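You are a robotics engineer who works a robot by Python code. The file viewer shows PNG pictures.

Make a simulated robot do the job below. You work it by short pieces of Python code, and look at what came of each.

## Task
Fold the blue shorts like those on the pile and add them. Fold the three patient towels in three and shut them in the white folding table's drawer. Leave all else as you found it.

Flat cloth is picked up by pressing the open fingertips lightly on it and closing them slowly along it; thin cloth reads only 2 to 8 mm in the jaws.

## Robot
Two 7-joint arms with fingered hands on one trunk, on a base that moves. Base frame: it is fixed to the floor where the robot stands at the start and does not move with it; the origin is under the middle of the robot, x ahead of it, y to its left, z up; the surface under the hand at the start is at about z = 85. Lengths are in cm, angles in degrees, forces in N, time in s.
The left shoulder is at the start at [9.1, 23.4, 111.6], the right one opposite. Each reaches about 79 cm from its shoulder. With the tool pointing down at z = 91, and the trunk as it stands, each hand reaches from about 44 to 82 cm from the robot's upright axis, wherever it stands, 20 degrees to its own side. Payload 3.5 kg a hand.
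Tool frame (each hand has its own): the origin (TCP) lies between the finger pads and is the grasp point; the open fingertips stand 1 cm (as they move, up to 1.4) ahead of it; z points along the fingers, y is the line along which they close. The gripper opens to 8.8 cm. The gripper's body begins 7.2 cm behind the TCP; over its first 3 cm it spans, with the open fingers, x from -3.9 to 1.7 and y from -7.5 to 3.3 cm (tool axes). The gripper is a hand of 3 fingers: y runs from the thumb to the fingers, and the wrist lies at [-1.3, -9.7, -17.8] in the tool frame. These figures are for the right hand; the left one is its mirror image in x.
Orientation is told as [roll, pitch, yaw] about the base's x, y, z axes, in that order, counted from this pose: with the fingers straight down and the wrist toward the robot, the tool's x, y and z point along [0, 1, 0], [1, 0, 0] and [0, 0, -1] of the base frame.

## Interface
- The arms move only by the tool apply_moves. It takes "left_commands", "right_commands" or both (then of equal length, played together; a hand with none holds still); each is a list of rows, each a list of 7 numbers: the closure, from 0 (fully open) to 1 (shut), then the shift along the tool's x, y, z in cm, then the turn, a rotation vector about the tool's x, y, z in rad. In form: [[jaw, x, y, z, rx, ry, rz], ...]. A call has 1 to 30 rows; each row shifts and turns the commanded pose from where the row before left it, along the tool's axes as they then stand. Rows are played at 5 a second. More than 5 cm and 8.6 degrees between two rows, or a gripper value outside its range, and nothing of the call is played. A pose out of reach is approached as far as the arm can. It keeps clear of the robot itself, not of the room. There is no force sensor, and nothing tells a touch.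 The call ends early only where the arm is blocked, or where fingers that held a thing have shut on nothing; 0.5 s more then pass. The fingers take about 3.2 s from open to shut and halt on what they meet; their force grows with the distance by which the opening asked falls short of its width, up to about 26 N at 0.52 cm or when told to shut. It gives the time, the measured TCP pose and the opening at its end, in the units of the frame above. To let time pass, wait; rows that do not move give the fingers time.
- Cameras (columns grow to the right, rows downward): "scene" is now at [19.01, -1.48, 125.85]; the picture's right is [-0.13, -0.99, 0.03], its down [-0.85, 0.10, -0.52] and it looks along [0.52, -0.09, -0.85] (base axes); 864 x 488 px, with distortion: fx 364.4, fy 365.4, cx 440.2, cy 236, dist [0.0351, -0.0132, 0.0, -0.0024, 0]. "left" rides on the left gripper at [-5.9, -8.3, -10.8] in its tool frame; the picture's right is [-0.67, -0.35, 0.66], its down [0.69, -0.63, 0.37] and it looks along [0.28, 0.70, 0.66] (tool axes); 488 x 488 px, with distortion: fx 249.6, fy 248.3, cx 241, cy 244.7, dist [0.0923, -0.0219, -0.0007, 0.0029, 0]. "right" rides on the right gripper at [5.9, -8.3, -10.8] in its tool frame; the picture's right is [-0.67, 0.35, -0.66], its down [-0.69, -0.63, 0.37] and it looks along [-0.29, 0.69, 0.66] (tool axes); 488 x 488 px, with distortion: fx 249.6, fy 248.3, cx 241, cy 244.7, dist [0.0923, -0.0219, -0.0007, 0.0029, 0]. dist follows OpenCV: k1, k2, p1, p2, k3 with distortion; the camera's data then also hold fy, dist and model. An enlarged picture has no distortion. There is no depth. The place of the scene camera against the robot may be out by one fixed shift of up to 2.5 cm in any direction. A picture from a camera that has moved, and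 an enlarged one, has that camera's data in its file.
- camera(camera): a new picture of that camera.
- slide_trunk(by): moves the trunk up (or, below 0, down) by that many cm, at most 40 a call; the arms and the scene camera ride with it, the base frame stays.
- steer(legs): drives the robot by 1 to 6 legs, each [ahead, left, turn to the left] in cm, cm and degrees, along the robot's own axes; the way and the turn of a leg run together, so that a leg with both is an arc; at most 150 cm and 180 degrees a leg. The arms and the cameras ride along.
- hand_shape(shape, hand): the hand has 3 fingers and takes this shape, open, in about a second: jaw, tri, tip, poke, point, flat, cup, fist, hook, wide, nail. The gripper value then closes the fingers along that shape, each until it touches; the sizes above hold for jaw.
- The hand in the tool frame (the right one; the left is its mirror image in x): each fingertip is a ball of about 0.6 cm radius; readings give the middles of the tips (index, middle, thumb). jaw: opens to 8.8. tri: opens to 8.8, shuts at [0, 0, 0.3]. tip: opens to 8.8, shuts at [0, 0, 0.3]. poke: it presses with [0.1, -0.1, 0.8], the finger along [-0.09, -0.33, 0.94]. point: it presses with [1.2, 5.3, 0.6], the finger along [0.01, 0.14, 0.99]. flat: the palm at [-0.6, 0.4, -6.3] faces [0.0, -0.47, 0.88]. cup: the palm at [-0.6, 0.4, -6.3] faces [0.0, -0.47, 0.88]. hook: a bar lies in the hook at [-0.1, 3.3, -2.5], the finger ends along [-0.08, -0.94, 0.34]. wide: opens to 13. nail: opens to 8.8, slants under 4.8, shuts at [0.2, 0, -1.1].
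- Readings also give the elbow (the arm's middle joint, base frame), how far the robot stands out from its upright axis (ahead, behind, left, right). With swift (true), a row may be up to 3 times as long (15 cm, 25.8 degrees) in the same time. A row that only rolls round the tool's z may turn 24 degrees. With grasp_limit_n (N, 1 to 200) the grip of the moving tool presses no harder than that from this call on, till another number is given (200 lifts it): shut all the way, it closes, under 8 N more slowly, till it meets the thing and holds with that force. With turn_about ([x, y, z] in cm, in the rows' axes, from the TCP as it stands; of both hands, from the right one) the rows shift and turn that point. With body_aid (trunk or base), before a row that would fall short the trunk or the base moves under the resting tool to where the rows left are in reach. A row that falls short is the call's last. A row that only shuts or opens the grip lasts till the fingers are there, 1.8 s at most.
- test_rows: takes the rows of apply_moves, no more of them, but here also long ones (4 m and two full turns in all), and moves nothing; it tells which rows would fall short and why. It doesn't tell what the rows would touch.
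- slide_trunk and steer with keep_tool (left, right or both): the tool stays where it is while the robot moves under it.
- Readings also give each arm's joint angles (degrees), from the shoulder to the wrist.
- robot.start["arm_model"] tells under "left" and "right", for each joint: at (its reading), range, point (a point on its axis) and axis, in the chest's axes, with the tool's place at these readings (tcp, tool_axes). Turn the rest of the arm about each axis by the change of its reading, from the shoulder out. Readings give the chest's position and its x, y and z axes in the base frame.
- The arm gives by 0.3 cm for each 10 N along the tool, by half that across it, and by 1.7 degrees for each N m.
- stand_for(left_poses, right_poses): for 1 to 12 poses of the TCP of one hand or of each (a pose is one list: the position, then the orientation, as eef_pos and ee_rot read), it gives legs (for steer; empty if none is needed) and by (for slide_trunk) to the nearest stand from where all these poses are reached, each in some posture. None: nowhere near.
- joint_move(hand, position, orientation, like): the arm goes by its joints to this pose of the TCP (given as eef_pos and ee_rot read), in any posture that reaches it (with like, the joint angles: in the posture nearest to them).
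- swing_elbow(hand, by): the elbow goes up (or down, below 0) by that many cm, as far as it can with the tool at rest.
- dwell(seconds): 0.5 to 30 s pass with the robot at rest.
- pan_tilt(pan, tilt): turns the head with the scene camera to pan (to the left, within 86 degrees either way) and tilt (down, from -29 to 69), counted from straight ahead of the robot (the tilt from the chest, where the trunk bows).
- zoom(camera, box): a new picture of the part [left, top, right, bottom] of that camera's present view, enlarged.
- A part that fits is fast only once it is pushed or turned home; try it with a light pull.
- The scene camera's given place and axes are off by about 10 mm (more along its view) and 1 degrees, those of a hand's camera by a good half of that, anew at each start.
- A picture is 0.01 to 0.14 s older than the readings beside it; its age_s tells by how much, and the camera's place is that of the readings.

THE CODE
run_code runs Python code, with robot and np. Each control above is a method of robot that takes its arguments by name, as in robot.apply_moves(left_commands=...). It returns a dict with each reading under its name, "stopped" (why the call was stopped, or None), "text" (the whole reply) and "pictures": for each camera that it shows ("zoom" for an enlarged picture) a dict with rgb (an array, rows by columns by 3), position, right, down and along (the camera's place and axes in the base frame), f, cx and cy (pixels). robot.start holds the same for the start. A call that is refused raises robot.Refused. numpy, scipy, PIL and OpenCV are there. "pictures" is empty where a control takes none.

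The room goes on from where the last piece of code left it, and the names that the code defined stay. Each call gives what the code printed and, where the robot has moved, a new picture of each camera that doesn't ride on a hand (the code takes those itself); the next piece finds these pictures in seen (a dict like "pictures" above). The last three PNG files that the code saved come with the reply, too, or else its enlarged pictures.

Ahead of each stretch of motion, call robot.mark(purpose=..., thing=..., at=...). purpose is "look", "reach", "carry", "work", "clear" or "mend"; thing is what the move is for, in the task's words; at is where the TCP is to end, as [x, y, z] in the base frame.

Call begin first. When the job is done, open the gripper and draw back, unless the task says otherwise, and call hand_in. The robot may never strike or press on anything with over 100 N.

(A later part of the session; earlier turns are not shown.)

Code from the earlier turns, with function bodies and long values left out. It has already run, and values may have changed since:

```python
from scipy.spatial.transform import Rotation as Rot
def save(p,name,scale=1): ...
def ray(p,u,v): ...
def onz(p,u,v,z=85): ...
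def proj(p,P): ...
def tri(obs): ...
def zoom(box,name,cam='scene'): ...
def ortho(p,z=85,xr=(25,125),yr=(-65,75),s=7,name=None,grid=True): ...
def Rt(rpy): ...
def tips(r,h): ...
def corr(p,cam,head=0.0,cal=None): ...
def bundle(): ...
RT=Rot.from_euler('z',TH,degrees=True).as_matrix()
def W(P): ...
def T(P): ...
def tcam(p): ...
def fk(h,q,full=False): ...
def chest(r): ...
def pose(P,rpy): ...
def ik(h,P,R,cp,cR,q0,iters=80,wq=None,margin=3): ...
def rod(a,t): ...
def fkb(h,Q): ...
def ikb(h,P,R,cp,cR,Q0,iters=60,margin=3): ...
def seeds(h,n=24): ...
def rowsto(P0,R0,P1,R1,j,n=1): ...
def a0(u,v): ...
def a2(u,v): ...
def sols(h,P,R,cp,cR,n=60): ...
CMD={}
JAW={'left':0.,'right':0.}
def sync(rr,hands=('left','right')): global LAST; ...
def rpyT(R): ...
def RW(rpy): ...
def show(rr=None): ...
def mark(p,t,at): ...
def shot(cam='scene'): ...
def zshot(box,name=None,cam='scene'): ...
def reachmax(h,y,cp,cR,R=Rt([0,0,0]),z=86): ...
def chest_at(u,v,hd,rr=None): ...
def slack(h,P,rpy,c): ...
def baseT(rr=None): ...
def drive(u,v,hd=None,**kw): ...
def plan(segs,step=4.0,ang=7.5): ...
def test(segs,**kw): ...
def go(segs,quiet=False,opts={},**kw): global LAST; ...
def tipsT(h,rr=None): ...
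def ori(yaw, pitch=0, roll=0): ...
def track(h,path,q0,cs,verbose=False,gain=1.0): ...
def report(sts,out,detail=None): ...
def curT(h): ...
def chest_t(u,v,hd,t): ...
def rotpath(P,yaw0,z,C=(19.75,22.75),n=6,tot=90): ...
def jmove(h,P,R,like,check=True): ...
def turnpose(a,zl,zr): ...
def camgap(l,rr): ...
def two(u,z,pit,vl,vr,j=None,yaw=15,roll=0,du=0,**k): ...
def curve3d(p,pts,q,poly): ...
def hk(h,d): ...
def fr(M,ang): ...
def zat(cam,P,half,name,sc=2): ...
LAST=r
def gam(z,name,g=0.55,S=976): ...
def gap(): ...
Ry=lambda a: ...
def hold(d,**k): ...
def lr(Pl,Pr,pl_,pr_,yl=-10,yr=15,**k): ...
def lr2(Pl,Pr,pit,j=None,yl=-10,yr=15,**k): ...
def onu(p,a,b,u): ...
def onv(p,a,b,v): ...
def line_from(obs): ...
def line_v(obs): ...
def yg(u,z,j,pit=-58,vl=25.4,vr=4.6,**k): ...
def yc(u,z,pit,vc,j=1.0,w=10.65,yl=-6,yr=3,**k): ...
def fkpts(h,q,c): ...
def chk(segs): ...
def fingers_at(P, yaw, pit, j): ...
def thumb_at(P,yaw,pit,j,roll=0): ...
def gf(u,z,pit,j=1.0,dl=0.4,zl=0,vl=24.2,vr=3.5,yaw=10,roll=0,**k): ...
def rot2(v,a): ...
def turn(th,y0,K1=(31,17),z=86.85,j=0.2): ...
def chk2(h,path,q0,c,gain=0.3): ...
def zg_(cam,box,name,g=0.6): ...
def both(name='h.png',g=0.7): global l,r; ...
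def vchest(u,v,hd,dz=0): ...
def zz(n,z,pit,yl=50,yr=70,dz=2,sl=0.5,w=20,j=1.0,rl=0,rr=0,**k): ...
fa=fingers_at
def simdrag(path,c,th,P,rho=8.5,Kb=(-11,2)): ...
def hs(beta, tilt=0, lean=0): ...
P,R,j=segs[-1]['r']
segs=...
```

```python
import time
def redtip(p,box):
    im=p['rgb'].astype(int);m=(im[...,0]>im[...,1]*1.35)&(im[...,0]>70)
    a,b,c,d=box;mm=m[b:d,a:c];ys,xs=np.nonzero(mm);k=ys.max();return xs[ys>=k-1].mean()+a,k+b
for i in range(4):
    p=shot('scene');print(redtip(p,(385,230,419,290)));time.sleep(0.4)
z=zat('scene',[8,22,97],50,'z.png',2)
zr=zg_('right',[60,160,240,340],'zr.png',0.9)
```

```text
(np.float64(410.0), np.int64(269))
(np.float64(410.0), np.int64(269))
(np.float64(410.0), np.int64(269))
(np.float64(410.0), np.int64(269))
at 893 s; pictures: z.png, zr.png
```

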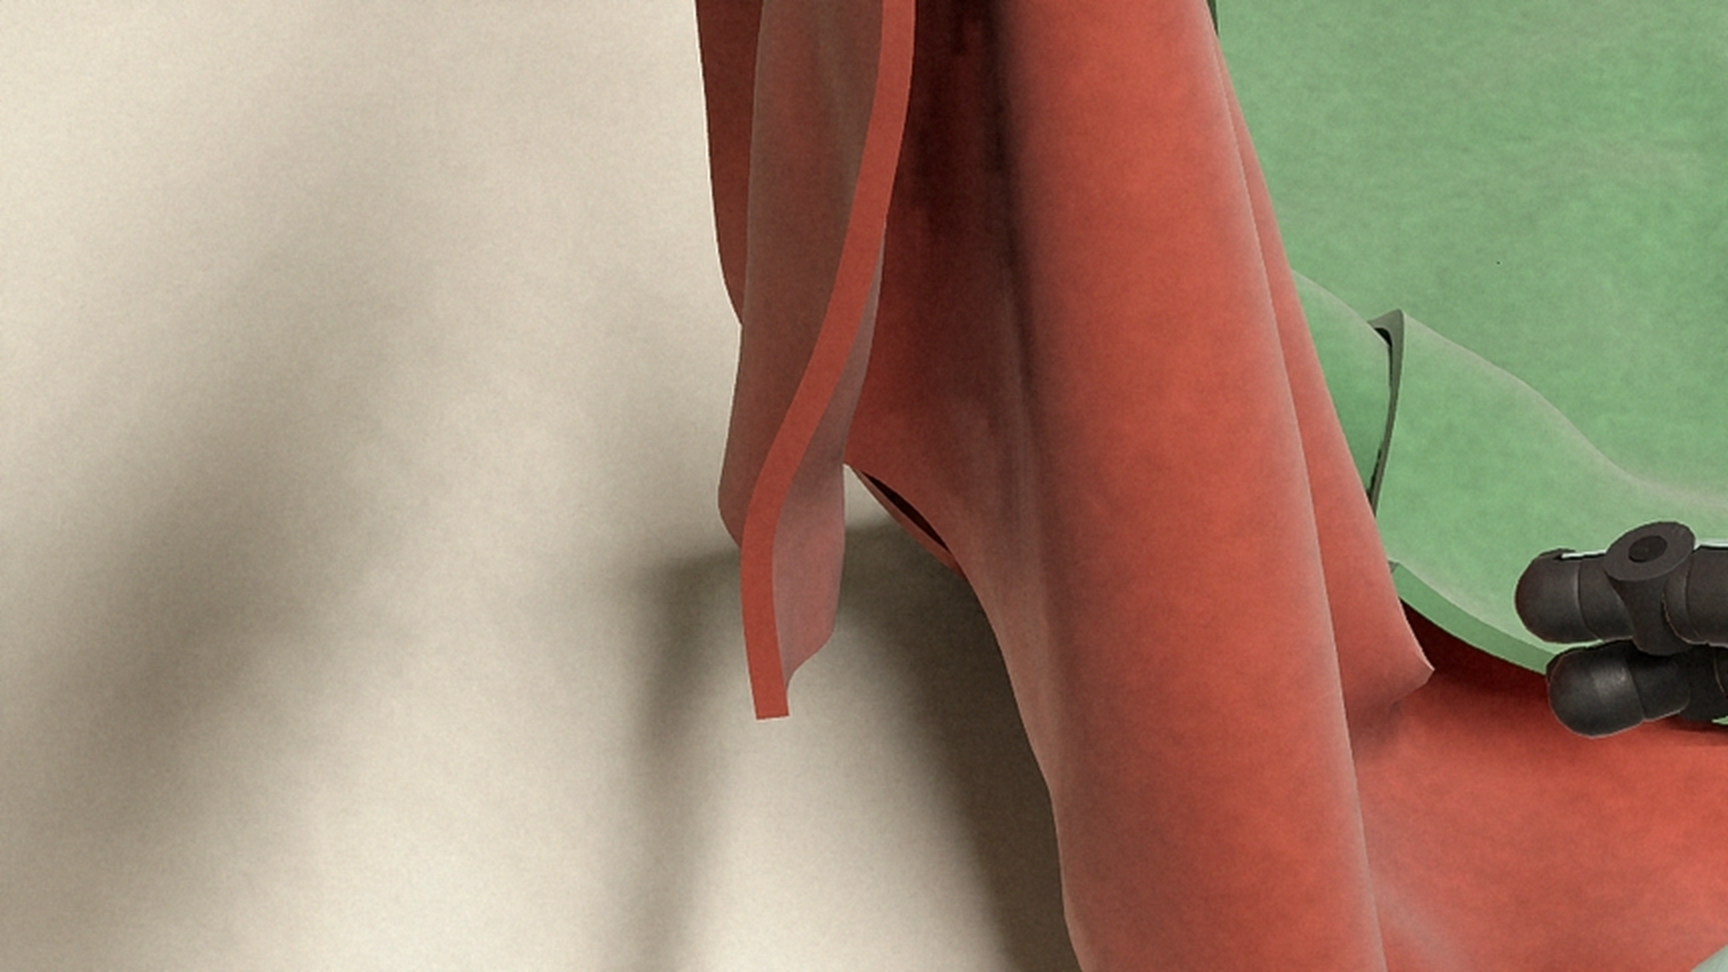

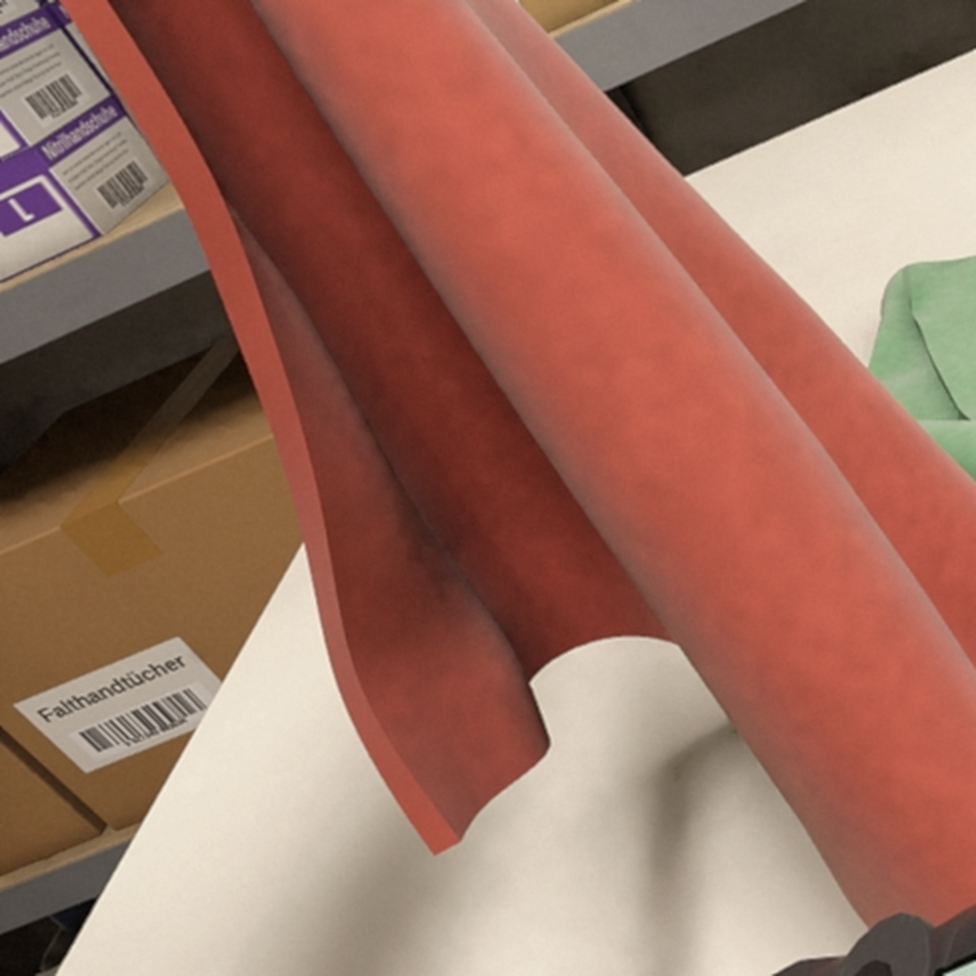

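```python
poly=np.array([(448,846),(390,752),(345,665),(322,560),(295,440),(250,300),(205,180),(150,90),(105,10)])/2
pts=np.array([(773,716),(760,620),(760,530),(790,440),(830,350),(865,230),(895,100)])/2
print(np.round(curve3d(z,pts,zr,poly),1))
print(np.round(tri([(z,832/2,635/2),(zr,548/2,750/2)])[0],1))
print(tipsT('right'))
```

```text
[[  5.5  23.   95.3   0. ]
 [  6.1  23.2  96.4   0. ]
 [  6.5  23.2  97.6   0. ]
 [  6.7  22.8  99.1   0. ]
 [  6.9  22.2 100.5   0. ]
 [  7.4  21.7 102.    0. ]
 [  7.8  21.3 103.7   0. ]]
[ 8.2 22.5 94.2]
[[ 5.09 12.62 98.32]
 [ 4.83 12.21 96.83]
 [-1.93 16.09 97.81]]
at 893 s; pictures: none, as the robot has not moved
```

```python
for be in(35,42,50):
    segs=[dict(r=([2.8,21.6,97.6],hs(be+6,22),0.35),n=5),dict(r=([9.5,22.5,96.8],hs(be,22),0.42),n=5)]
    print(be);chk2('right',[(T(CMD['right'][0]),RT.T@CMD['right'][1])]+[(s['r'][0],s['r'][1]) for s in segs],LAST['right_joint angles'],chest(LAST));test(segs)
    print(camgap(([13,22,117.5],ori(-5,-43)),segs[0]['r']),camgap(([13,22,117.5],ori(-5,-43)),segs[1]['r']))
```

```text
35
r [ 1.5 14.  98. ] e0.0 m5 [ 44  41 -42 139  28 -89 157] elb [-20. -22.  91.] wr [-15.   4. 103.]
r [ 2.8 21.6 97.6] e0.0 m7 [  45    6  -48  122    8 -119  165] elb [-20.  -5.  86.] wr [-16.  18. 103.]
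r [ 9.5 22.5 96.8] e0.0 m7 [  50    2  -43  106    3 -110  164] elb [-19.  -2.  87.] wr [-10.  21. 102.]
10 rows: every row is in reach
15.394085423216243 15.208261126711754
42
r [ 1.5 14.  98. ] e0.0 m5 [ 44  41 -42 139  28 -89 157] elb [-20. -22.  91.] wr [-15.   4. 103.]
r [ 2.8 21.6 97.6] e0.0 m8 [  47   12  -48  125   14 -113  163] elb [-19.  -8.  87.] wr [-16.  15. 103.]
r [ 9.5 22.5 96.8] e0.0 m9 [  51    8  -44  110    8 -105  162] elb [-17.  -5.  88.] wr [-10.  18. 102.]
10 rows: every row is in reach
14.926219589211085 14.494143684766675
50
r [ 1.5 14.  98. ] e0.0 m5 [ 44  41 -42 139  28 -89 157] elb [-20. -22.  91.] wr [-15.   4. 103.]
r [ 2.8 21.6 97.6] e0.0 m8 [  48   19  -47  127   19 -103  158] elb [-18. -11.  88.] wr [-15.  13. 103.]
r [ 9.5 22.5 96.8] e0.0 m14 [ 52  15 -44 112  14 -96 157] elb [-17.  -8.  89.] wr [ -9.  16. 102.]
10 rows: every row is in reach
14.447483789869315 13.810371353880923
at 893 s; pictures: scene
```

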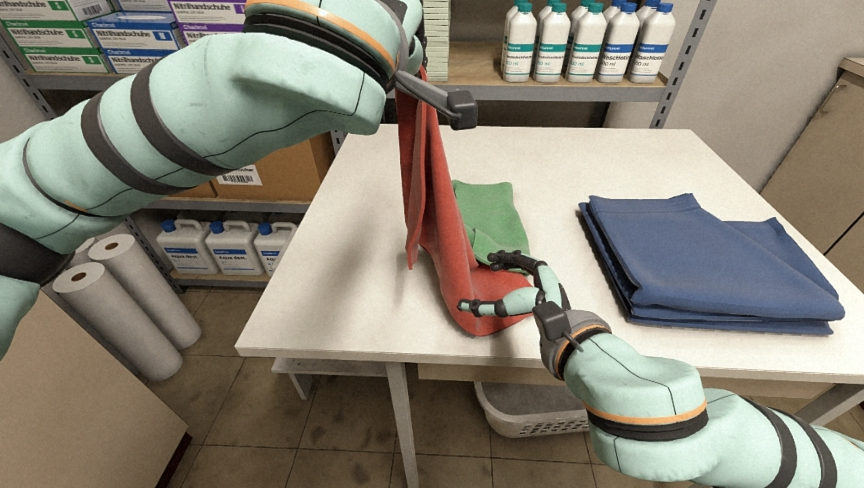

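```python
segs=[dict(r=([2.5,21.6,97.6],hs(42,22),0.35),n=5),dict(r=([9.4,22.6,96.8],hs(36,22),0.45),n=5)]
mark('reach','red patient towel',segs[-1]['r'][0]);go(segs)
z=zat('scene',[8,22,97],50,'z.png',2)
zr=zg_('right',[130,170,330,370],'zr.png',0.8)
```

```text
t 896.5 stopped None
left T [ 12.9   22.09 117.51] [ -0.3  -43.    -4.89] open 0.0 q [  92   44  -45  114   56 -110  102] err [-0.1   0.09  0.01] elb [ -9.04  51.11 112.4 ]
right T [ 9.45 22.55 96.78] [ 68.1   -0.6  -53.79] open 4.84 q [  49    2  -42  107    1 -109  161] err [ 0.05 -0.05 -0.02] elb [-19.13  -2.33  87.  ]
base T [-46.08  16.96] 0.1 chest [5.69, 31.75, 110.54] 11.2 trunk [-18.5, 27.0] out [61.0, 25.0, 41.0, 30.0] head [2.1, 30.0]
at 897 s; pictures: scene, z.png, zr.png
```

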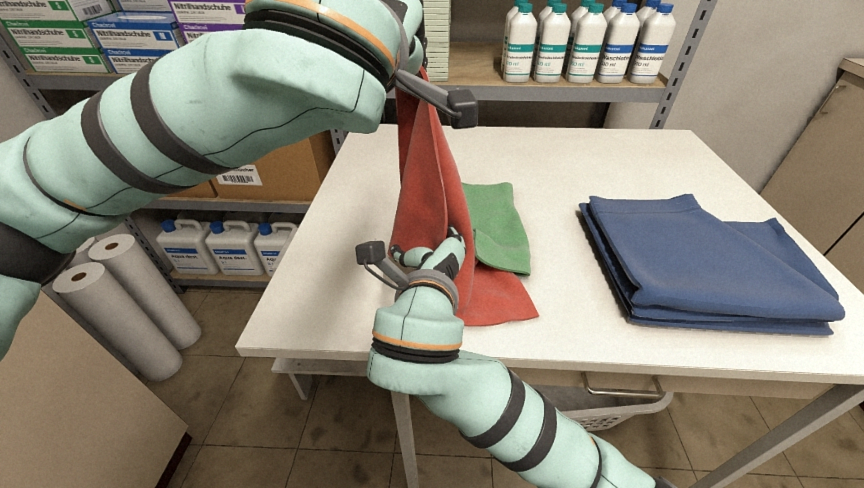

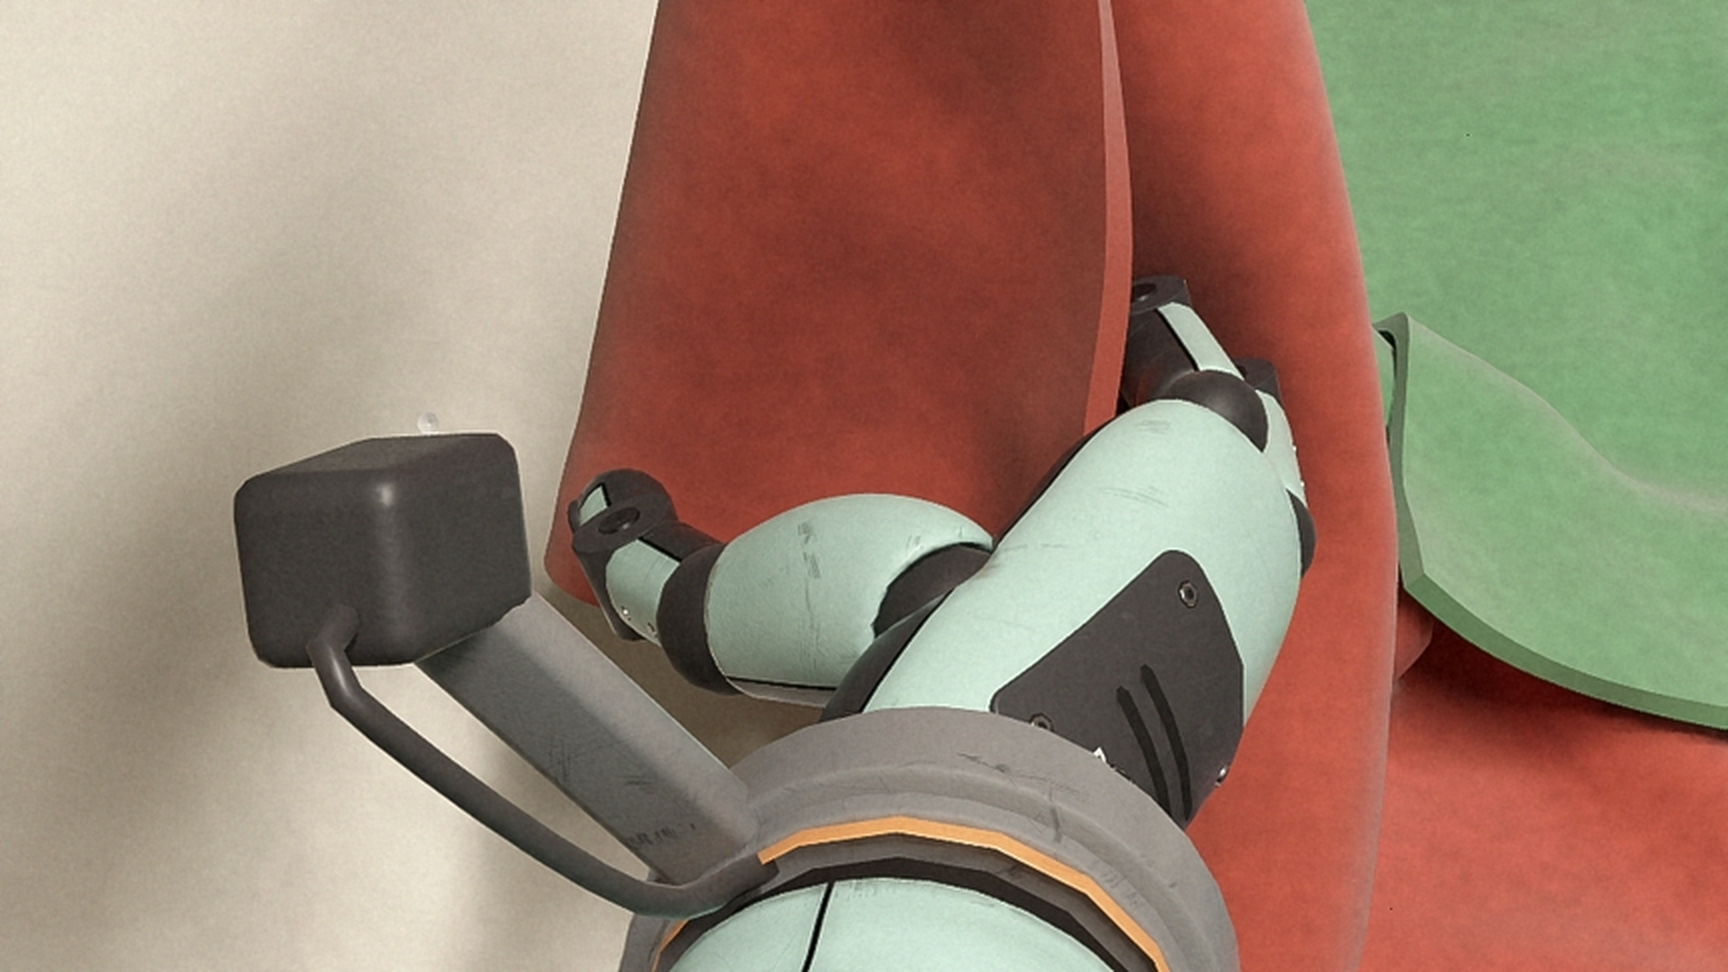

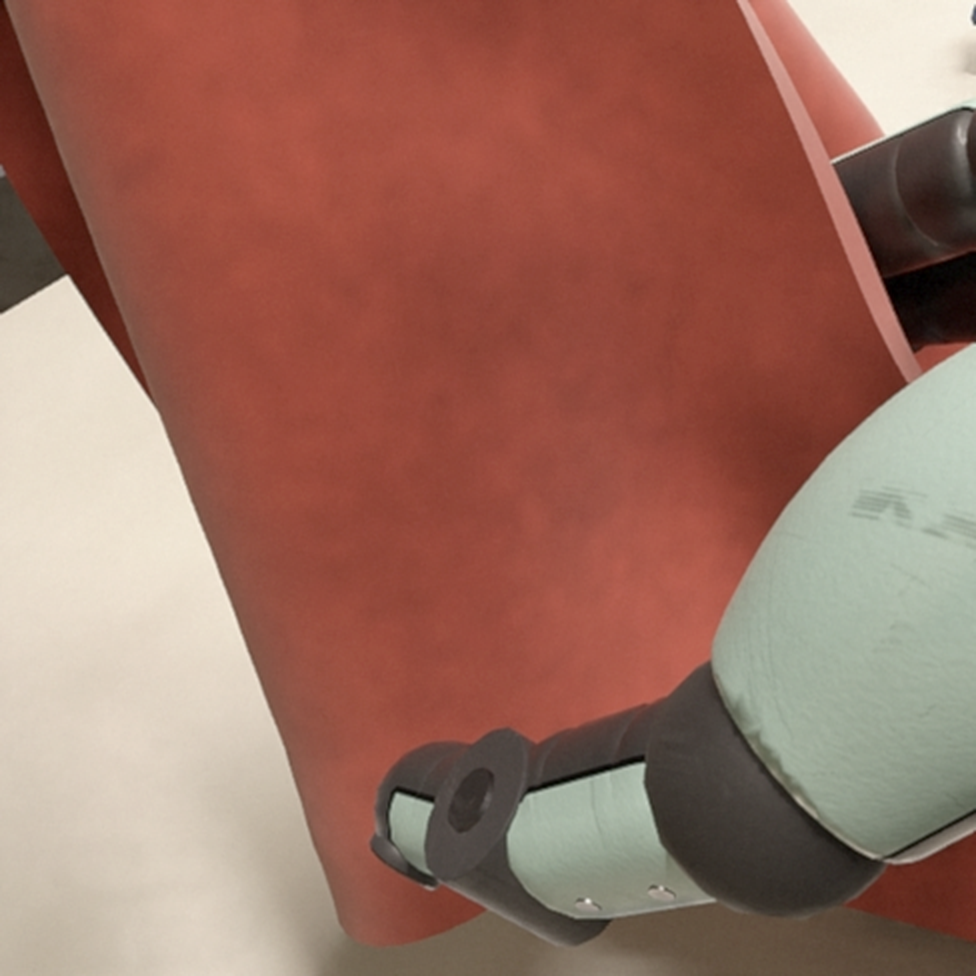

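```python
segs=[dict(r=([9.2,22.3,96.9],hs(38,22),1.0),n=9),dict(r=([9.2,22.3,96.9],hs(38,22),1.0),n=3)]
mark('reach','red patient towel',segs[-1]['r'][0]);go(segs,opts=dict(grasp_limit_n=14))
z=zat('scene',[8,22,97],50,'z.png',2)
zr=zg_('right',[130,170,330,370],'zr.png',0.8)
```

```text
t 899.9 stopped None
left T [ 12.87  22.05 117.53] [ -0.3  -43.    -4.89] open 0.0 q [  92   44  -45  114   56 -110  102] err [-0.13  0.05  0.03] elb [ -9.01  51.02 112.4 ]
right T [ 9.19 22.33 96.85] [ 68.1    0.   -51.79] open 0.0 q [  48    3  -42  109    3 -107  160] err [-0.01  0.03 -0.05] elb [-19.11  -3.06  86.9 ]
base T [-46.08  16.96] 0.1 chest [5.69, 31.75, 110.54] 11.2 trunk [-18.5, 27.0] out [61.0, 25.0, 41.0, 30.0] head [2.1, 30.0]
at 901 s; pictures: scene, z.png, zr.png
```

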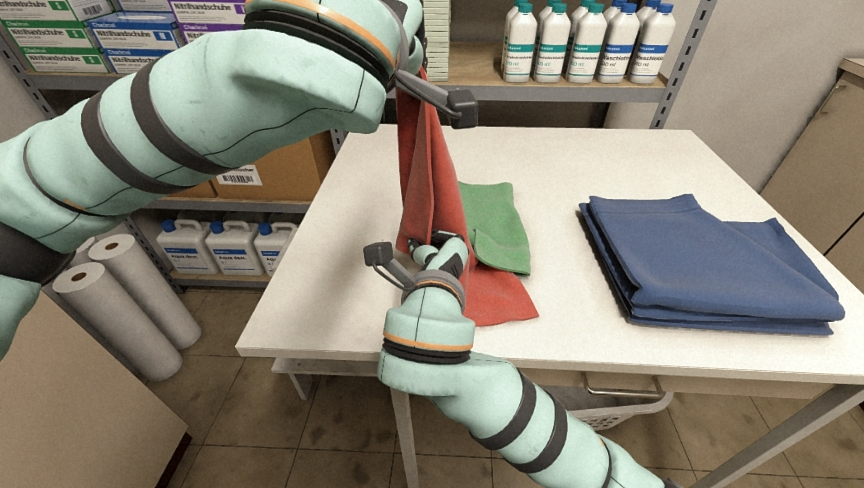

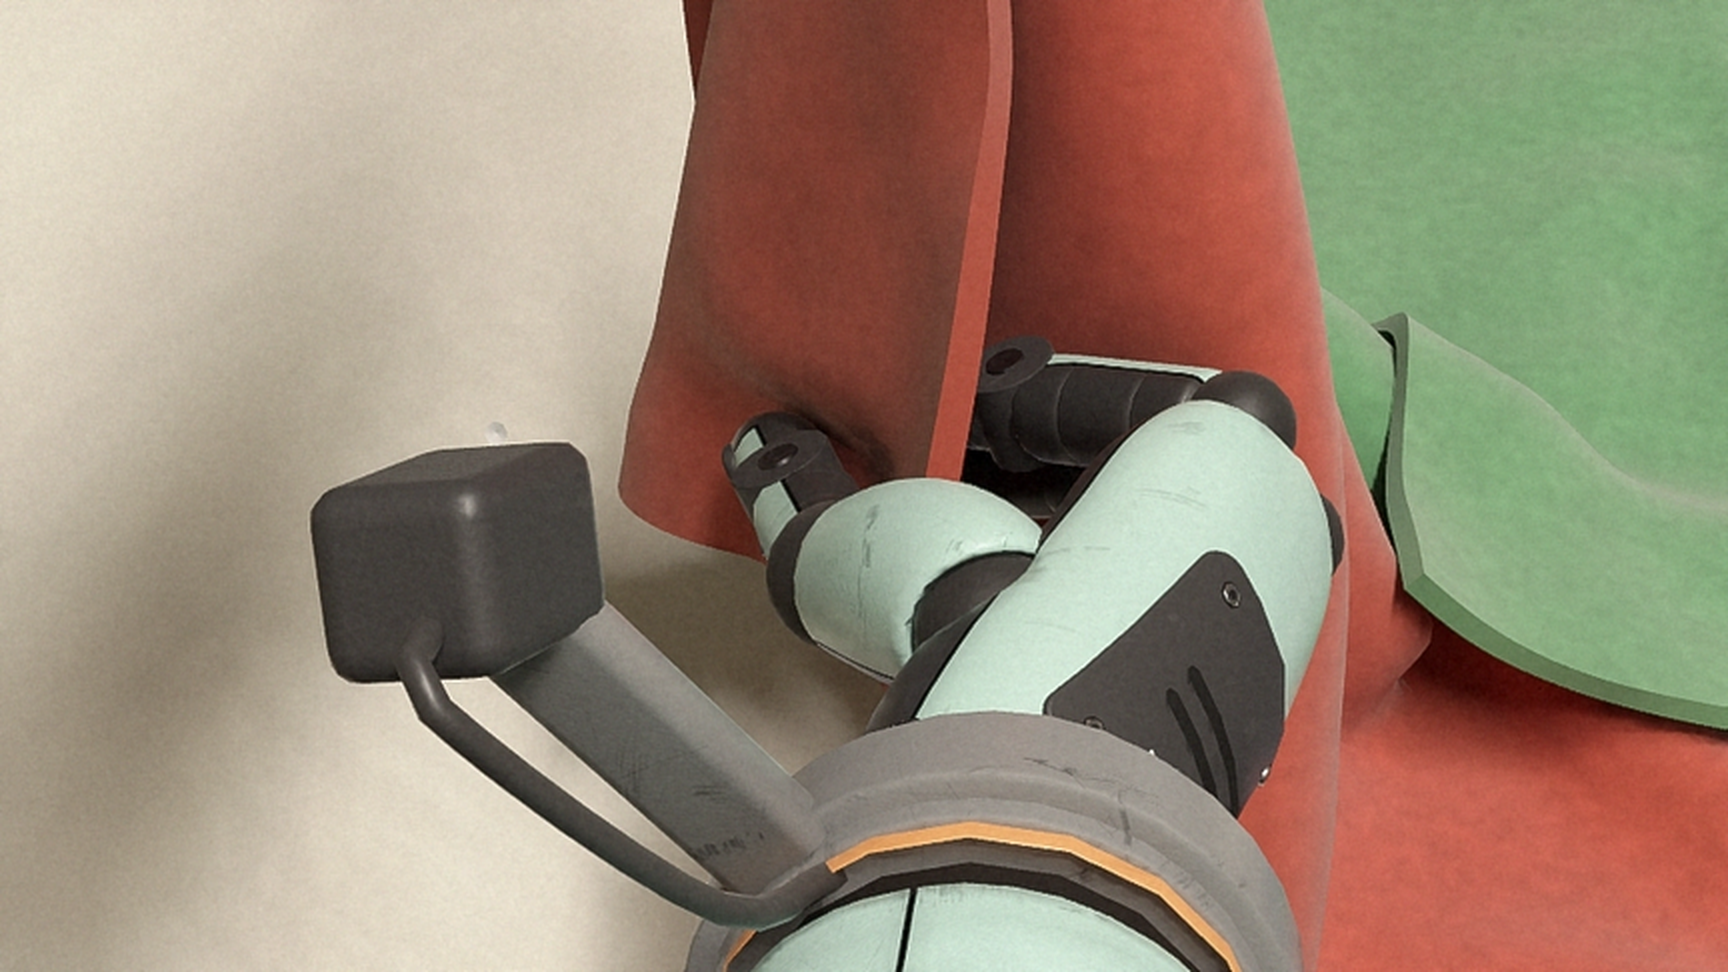

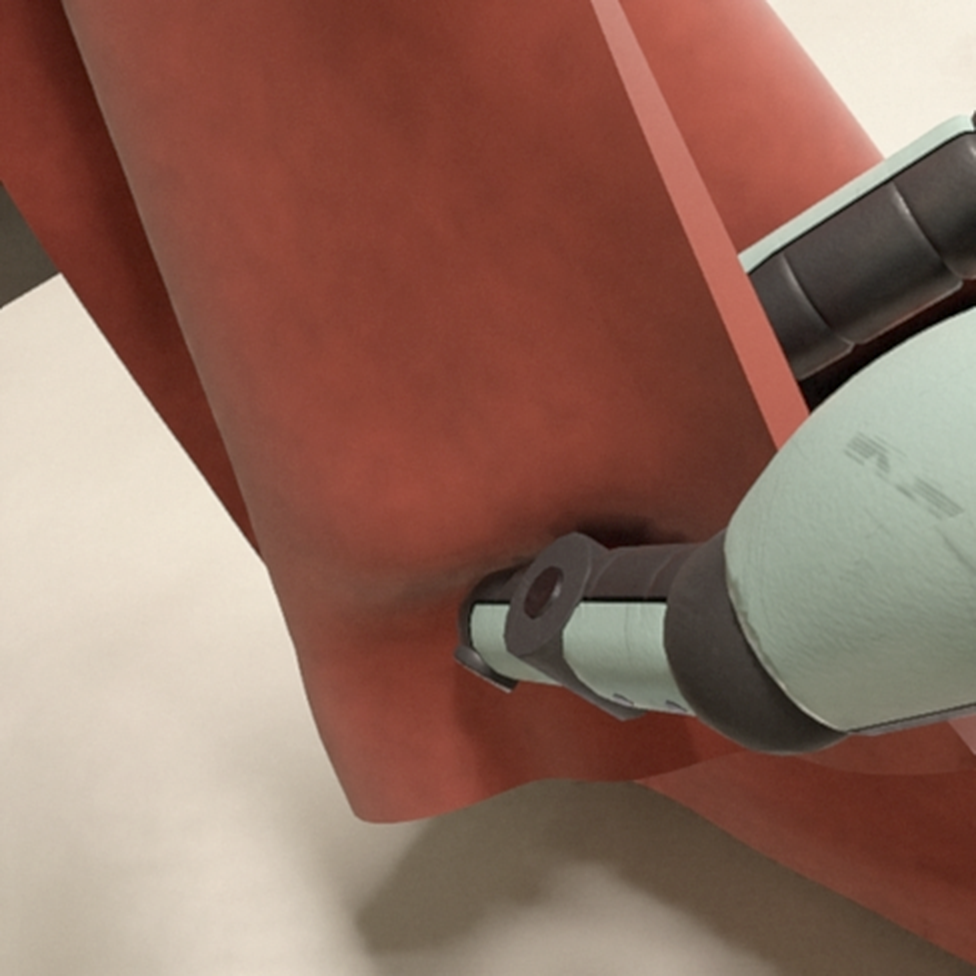

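```python
JAW['right']=1.0
Rm=Rot.from_matrix(hs(38,22));Re=Rot.from_matrix(ori(-2,-45));mid=(Rm*Rot.from_rotvec((Rm.inv()*Re).as_rotvec()*0.5)).as_matrix()
segs=[dict(l=([7,26,114.5],ori(-15,-43),1.0),r=([1.5,15.5,100],mid,1.0),n=6),
      dict(l=([3,28.5,107],ori(-25,-45),1.0),r=([-4,9,107],ori(-2,-45),1.0),n=6)]
print([(round(camgap(s['l'],s['r']),1),round(np.linalg.norm(np.array(s['l'][0])-s['r'][0]),1)) for s in segs]);chk(segs)
test(segs)
```

```text
[(np.float64(10.8), np.float64(18.7)), (np.float64(14.4), np.float64(20.7))]
l [ 13.   22.  117.5] e0.0 m30 elb [ -9.  51. 112.] wr [ -6.  25. 124.]
l [  7.   26.  114.5] e0.0 m12 elb [-13.  59. 110.] wr [-11.  32. 121.]
l [  3.   28.5 107. ] e0.2 m1 elb [-20.  65. 106.] wr [-14.  38. 113.]
r [ 9.2 22.3 96.9] e0.0 m12 elb [-20.  -2.  86.] wr [-10.  19. 102.]
r [  1.5  15.5 100. ] e0.0 m11 elb [-20.  -7.  86.] wr [-18.  14. 106.]
r [ -4   9 107] e4.1 m1 elb [-18.  -5.  88.] wr [-21.  10. 112.]
12 rows: right hand would fall short: row 10, 11, 12 (row 10: joint 4 at its end (1 is at the shoulder); short by 0.4 cm and 1.0 degrees; the last pose is in reach with the trunk moved by 10.0 cm; with body_aid the robot looks for a place from which the rows are in reach)
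at 905 s; pictures: scene
```

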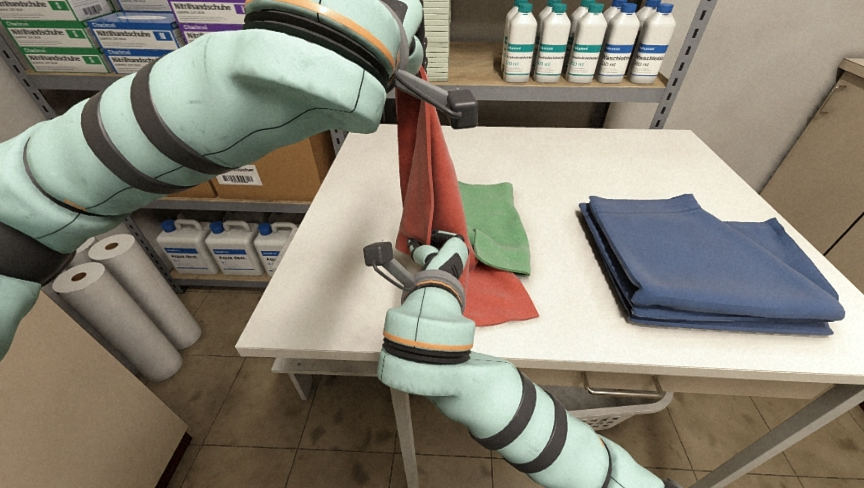

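```python
Rm=Rot.from_matrix(hs(38,22));Re=Rot.from_matrix(ori(10,-42));mid=(Rm*Rot.from_rotvec((Rm.inv()*Re).as_rotvec()*0.5)).as_matrix()
segs=[dict(l=([10,25.5,115],ori(-12,-43),1.0),r=([3.5,14.5,101],mid,1.0),n=6),
      dict(l=([8.5,26.5,109.5],ori(-17,-43),1.0),r=([4.5,6.2,109.5],ori(10,-42),1.0),n=6)]
print([(round(camgap(s['l'],s['r']),1),round(np.linalg.norm(np.array(s['l'][0])-s['r'][0]),1)) for s in segs]);chk(segs)
if test(segs):
    mark('work','red patient towel',segs[-1]['r'][0]);go(segs,opts=dict(grasp_limit_n=14))
z=zat('scene',[10,15,95],110,'z.png',2)
```

```text
[(np.float64(11.4), np.float64(19.0)), (np.float64(15.4), np.float64(20.7))]
l [ 13.   22.  117.5] e0.0 m30 elb [ -9.  51. 112.] wr [ -6.  25. 124.]
l [ 10.   25.5 115. ] e0.0 m18 elb [-12.  57. 111.] wr [ -9.  31. 121.]
l [  8.5  26.5 109.5] e0.0 m12 elb [-15.  60. 107.] wr [-10.  33. 116.]
r [ 9.2 22.3 96.9] e0.0 m12 elb [-20.  -2.  86.] wr [-10.  19. 102.]
r [  3.5  14.5 101. ] e0.0 m10 elb [-18. -11.  88.] wr [-16.  11. 107.]
r [  4.5   6.2 109.5] e0.0 m4 elb [-14. -20.  98.] wr [-14.   2. 116.]
12 rows: every row is in reach
t 912.7 stopped None
left T [  8.54  26.41 109.54] [ -0.4  -43.2  -16.79] open 0.0 q [ 73  60 -43 132  46 -87  94] err [ 0.04 -0.09  0.04] elb [-14.74  60.25 107.6 ]
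right T [  4.55   6.22 109.5 ] [ -0.2  -42.2   10.31] open 0.0 q [  63   46  -28  141   54 -116   95] err [0.05 0.02 0.  ] elb [-13.9  -22.28 100.4 ]
base T [-46.08  16.96] 0.1 chest [5.64, 31.71, 110.6] 11.2 trunk [-18.5, 27.0] out [56.0, 25.0, 50.0, 47.0] head [2.1, 30.0]
at 913 s; pictures: scene, z.png
```

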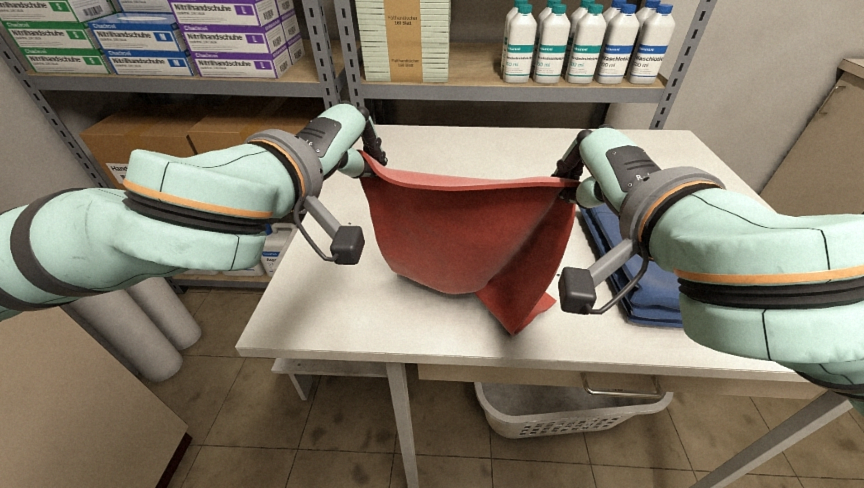

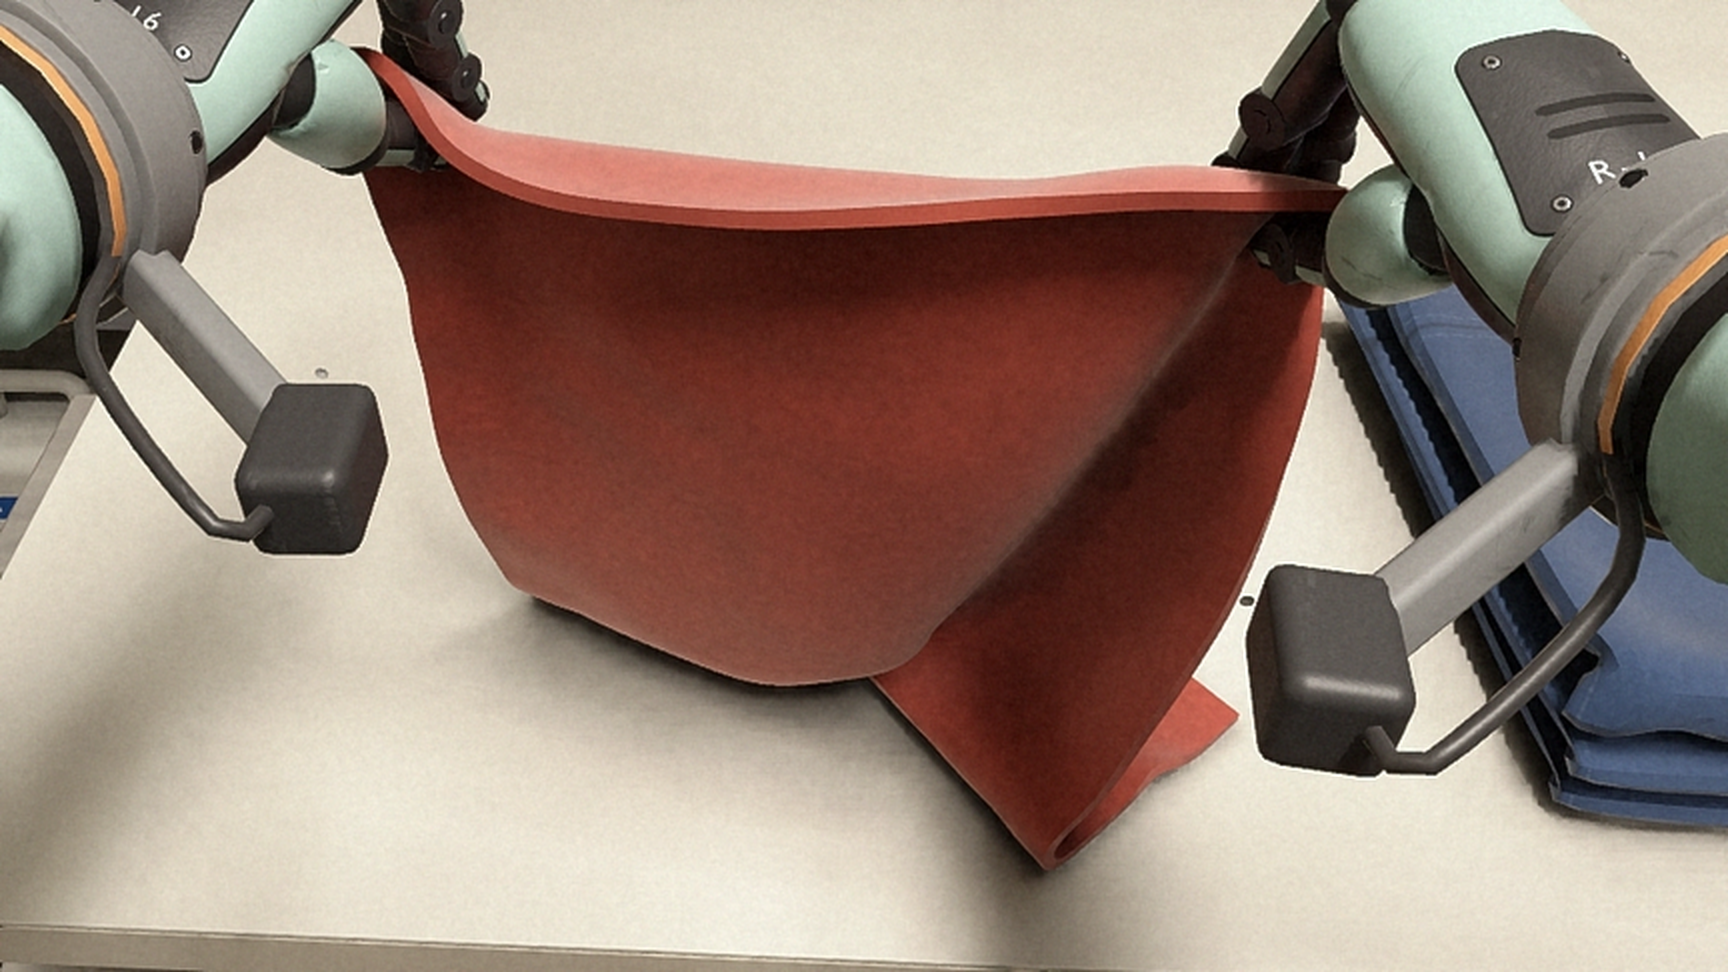

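```python
segs=[dict(l=([6.5,26.6,101],ori(-17,-45),1.0),r=([2.5,6.2,101],ori(8,-45),1.0),n=4)]
if test(segs):
    mark('work','red patient towel',[-10,22,101]);go(segs,quiet=True)
    rr=drive(-60.5,30.5,-9);JAW['left']=JAW['right']=1.0;show()
zs=zshot([300,140,600,340],'z.png');ortho(zs,86,(0,48),(-10,40),18,'o.png')
```

```text
4 rows: every row is in reach
t 917.3 stopped None
left T [ -7.14  31.65 100.99] [ -0.   -45.3  -26.19] open 0.0 q [ 59  57 -49 136  24 -83  98] err [0. 0. 0.] elb [-25.22  69.6  101.3 ]
right T [-14.27  12.27 100.98] [ -0.3  -45.    -0.79] open 0.0 q [  35   23  -25  144   19 -100   65] err [0. 0. 0.] elb [-43.46  -4.82  85.1 ]
base T [-60.72  30.84] -9.0 chest [-4.46, 48.58, 110.6] 11.2 trunk [-18.5, 26.9] out [54.0, 26.0, 51.0, 40.0] head [2.1, 30.0]
at 917 s; pictures: scene, z.png, o.png
```

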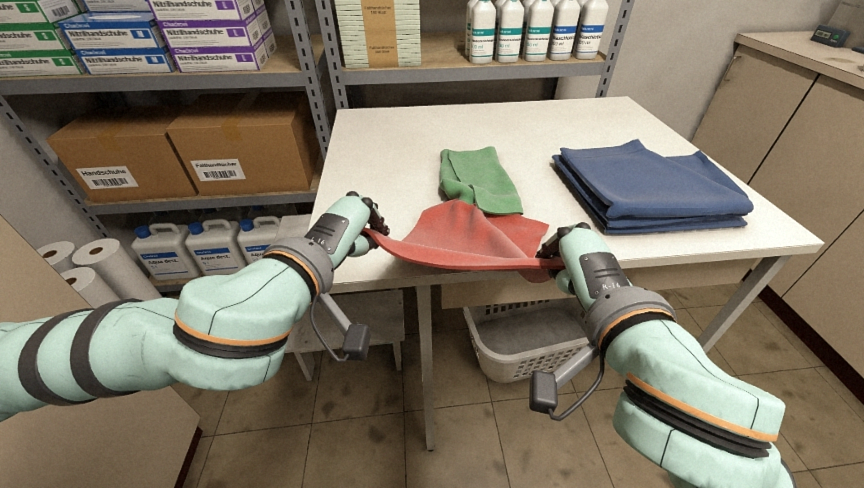

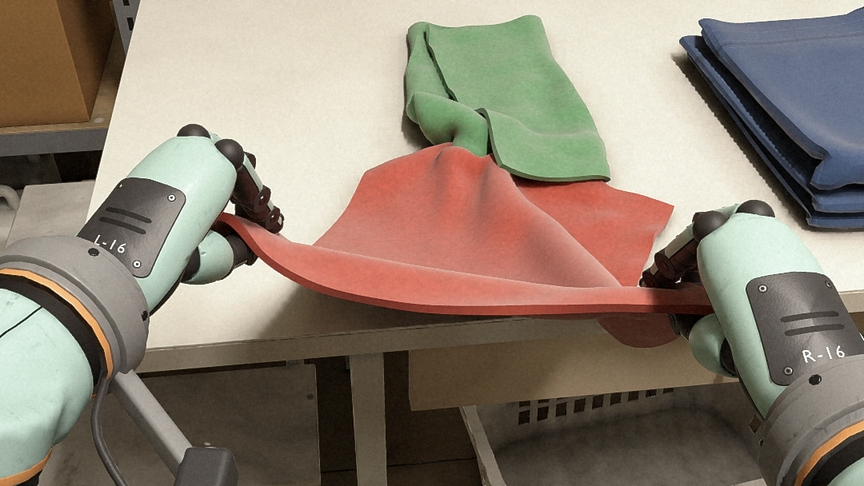

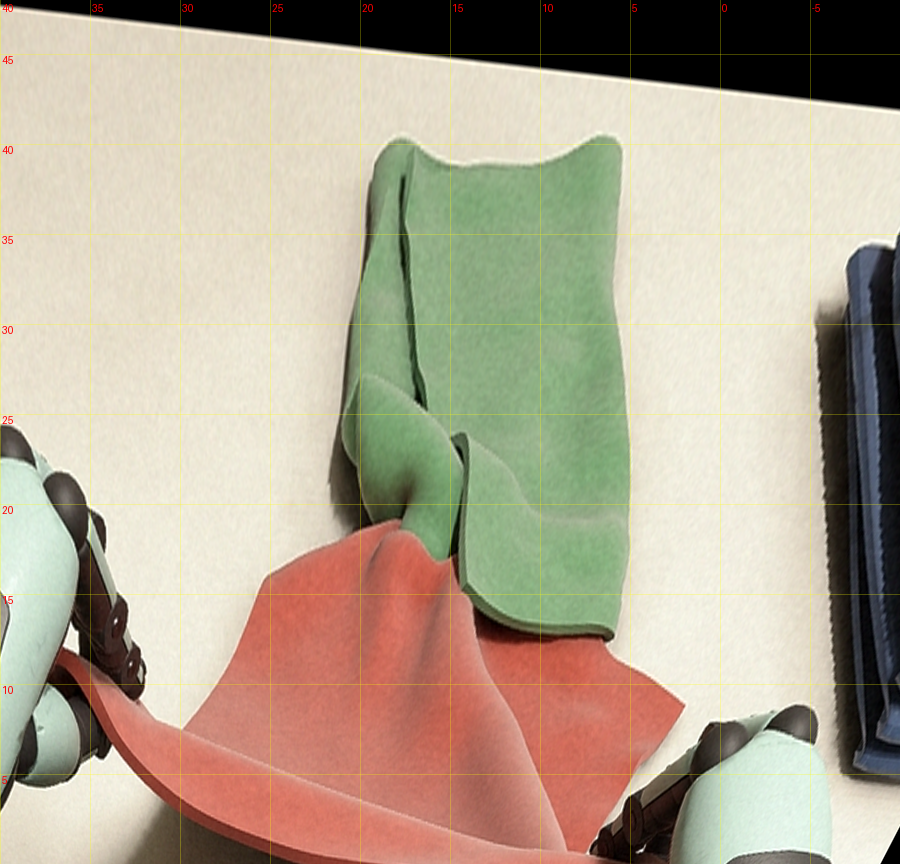

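```python
C3=np.array([8.8,2.0,0]);AN=-27
e_=np.array([np.cos(np.radians(AN)),np.sin(np.radians(AN)),0]);n_=np.array([-e_[1],e_[0],0])
def zf(x,z,pit,j=1.0,dxl=0,dzl=0,wr=2.6,wl=23.4,yw=12,**k):
    return dict(l=(C3+e_*(x+dxl)+n_*wl+[0,0,z+dzl],ori(AN-yw,pit),j),r=(C3+e_*x+n_*wr+[0,0,z],ori(AN+yw+4,pit),j),**k)
segs=[zf(-22,104,-38,dxl=-1,n=5)]
print(segs[0]['l'][0],segs[0]['r'][0],camgap(segs[0]['l'],segs[0]['r']));chk(segs)
ok=test(segs)
cb=vchest(-49.3,24.9,-9)
for h in('left','right'):
    path=[zf(-9,104,-38),zf(-2,101,-18),zf(5,95,-5),zf(0,96,-25),zf(-6,93,-42),zf(-9.5,88.5,-50),zf(-14,89,-50)]
    q=track(h,[(T(CMD[h][0]),RT.T@CMD[h][1]),segs[0][h[0]][:2]],LAST[h+'_joint angles'],[chest(LAST)],gain=0.3)[-1][2][0]
    chk2(h,[s[h[0]][:2] for s in path],q,cb)
```

```text
[ -1.07  33.29 104.  ] [ -9.62  14.3  104.  ] 15.650084175270571
l [ -7.1  31.7 101. ] e0.0 m8 elb [-25.  70. 101.] wr [-24.  41. 107.]
l [ -1.1  33.3 104. ] e0.0 m12 elb [-25.  72. 109.] wr [-15.  46. 112.]
r [-14.3  12.3 101. ] e0.3 m1 elb [-44.  -5.  85.] wr [-34.  11. 107.]
r [ -9.6  14.3 104. ] e0.0 m4 elb [-36.   4.  88.] wr [-28.  17. 112.]
5 rows: every row is in reach
l [ 11.4  26.9 104. ] e0.0 m26 [ 73  69 -53 118  43 -46  73] elb [-13.  66. 109.] wr [ -2.  40. 112.]
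l [ 17.6  23.8 101. ] e0.0 m31 [ 92  57 -69  90  78 -51  49] elb [ -9.  58. 114.] wr [  7.  34. 115.]
l [23.9 20.6 95. ] e0.0 m48 [ 96  34 -71  50  99 -57  23] elb [ -6.  47. 111.] wr [ 16.  29. 112.]
l [19.4 22.8 96. ] e0.0 m55 [ 85  54 -70  89  58 -38  55] elb [ -9.  58. 110.] wr [  8.  34. 108.]
l [14.1 25.6 93. ] e0.0 m36 [ 56  56 -51 107  14 -35  75] elb [-14.  64. 100.] wr [  0.  39. 100.]
l [11.  27.2 88.5] e0.0 m34 [ 37  49 -39 109 -11 -25  77] elb [-20.  64.  92.] wr [-4. 41. 93.]
l [ 6.9 29.2 89. ] e0.0 m25 [ 30  53 -36 119 -11 -28  78] elb [-23.  67.  92.] wr [-8. 43. 93.]
r [  2.    8.4 104. ] e0.0 m14 [  49    8  -22  130   20 -120   69] elb [-25.  -2.  88.] wr [-17.  11. 112.]
r [  8.2   5.2 101. ] e0.0 m18 [  59    5   -7  109   37 -127   65] elb [-21.  -1.  91.] wr [ -6.   7. 115.]
r [14.4  2.  95. ] e0.0 m29 [  65   11   -5   83   42 -115   60] elb [-19.  -3.  95.] wr [  3.   3. 112.]
r [10.   4.3 96. ] e0.0 m33 [  51   14  -16  108   27 -105   64] elb [-24.  -6.  89.] wr [ -6.   6. 108.]
r [ 4.6  7.  93. ] e0.0 m22 [ 36  19 -32 121  -1 -89  74] elb [-31.  -8.  85.] wr [-14.   9. 100.]
r [ 1.5  8.6 88.5] e0.0 m22 [ 28  22 -43 120 -23 -80  85] elb [-36. -10.  83.] wr [-18.  11.  93.]
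r [-2.5 10.7 89. ] e0.0 m17 [ 24  19 -47 126 -26 -85  84] elb [-38.  -8.  82.] wr [-22.  13.  93.]
at 917 s; pictures: scene
```

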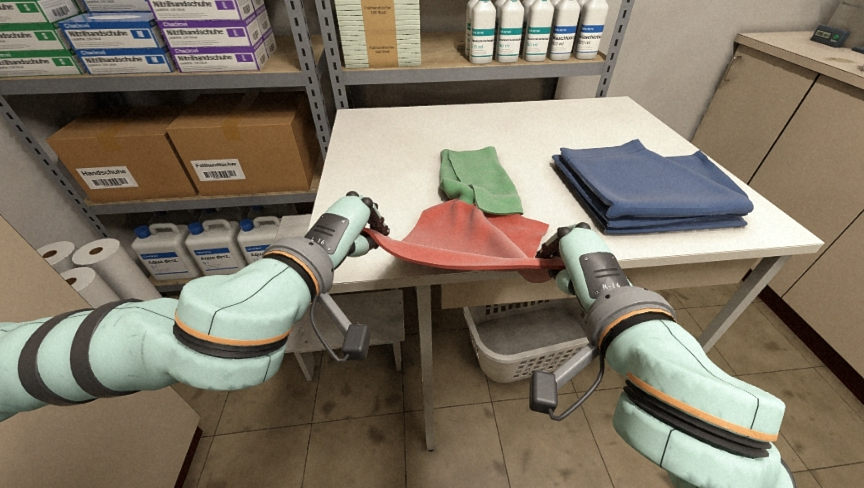

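```python
mark('work','red patient towel',segs[0]['r'][0]);go(segs)
zs=zshot([360,140,600,320],'z.png');both()
```

```text
t 918.8 stopped None
left T [ -1.    33.42 103.99] [ -0.2  -38.2  -38.79] open 0.0 q [ 71  70 -51 121  43 -47  74] err [ 0.07  0.13 -0.01] elb [-25.71  72.59 109.3 ]
right T [ -9.63  14.38 103.99] [ -0.3  -38.1  -10.89] open 0.0 q [  50    9  -23  130   22 -122   72] err [-0.01  0.08 -0.01] elb [-35.95   2.79  88.2 ]
base T [-60.7   30.84] -9.0 chest [-4.36, 48.63, 110.57] 11.2 trunk [-18.5, 26.9] out [61.0, 26.0, 54.0, 31.0] head [2.1, 30.0]
at 920 s; pictures: scene, z.png, h.png
```

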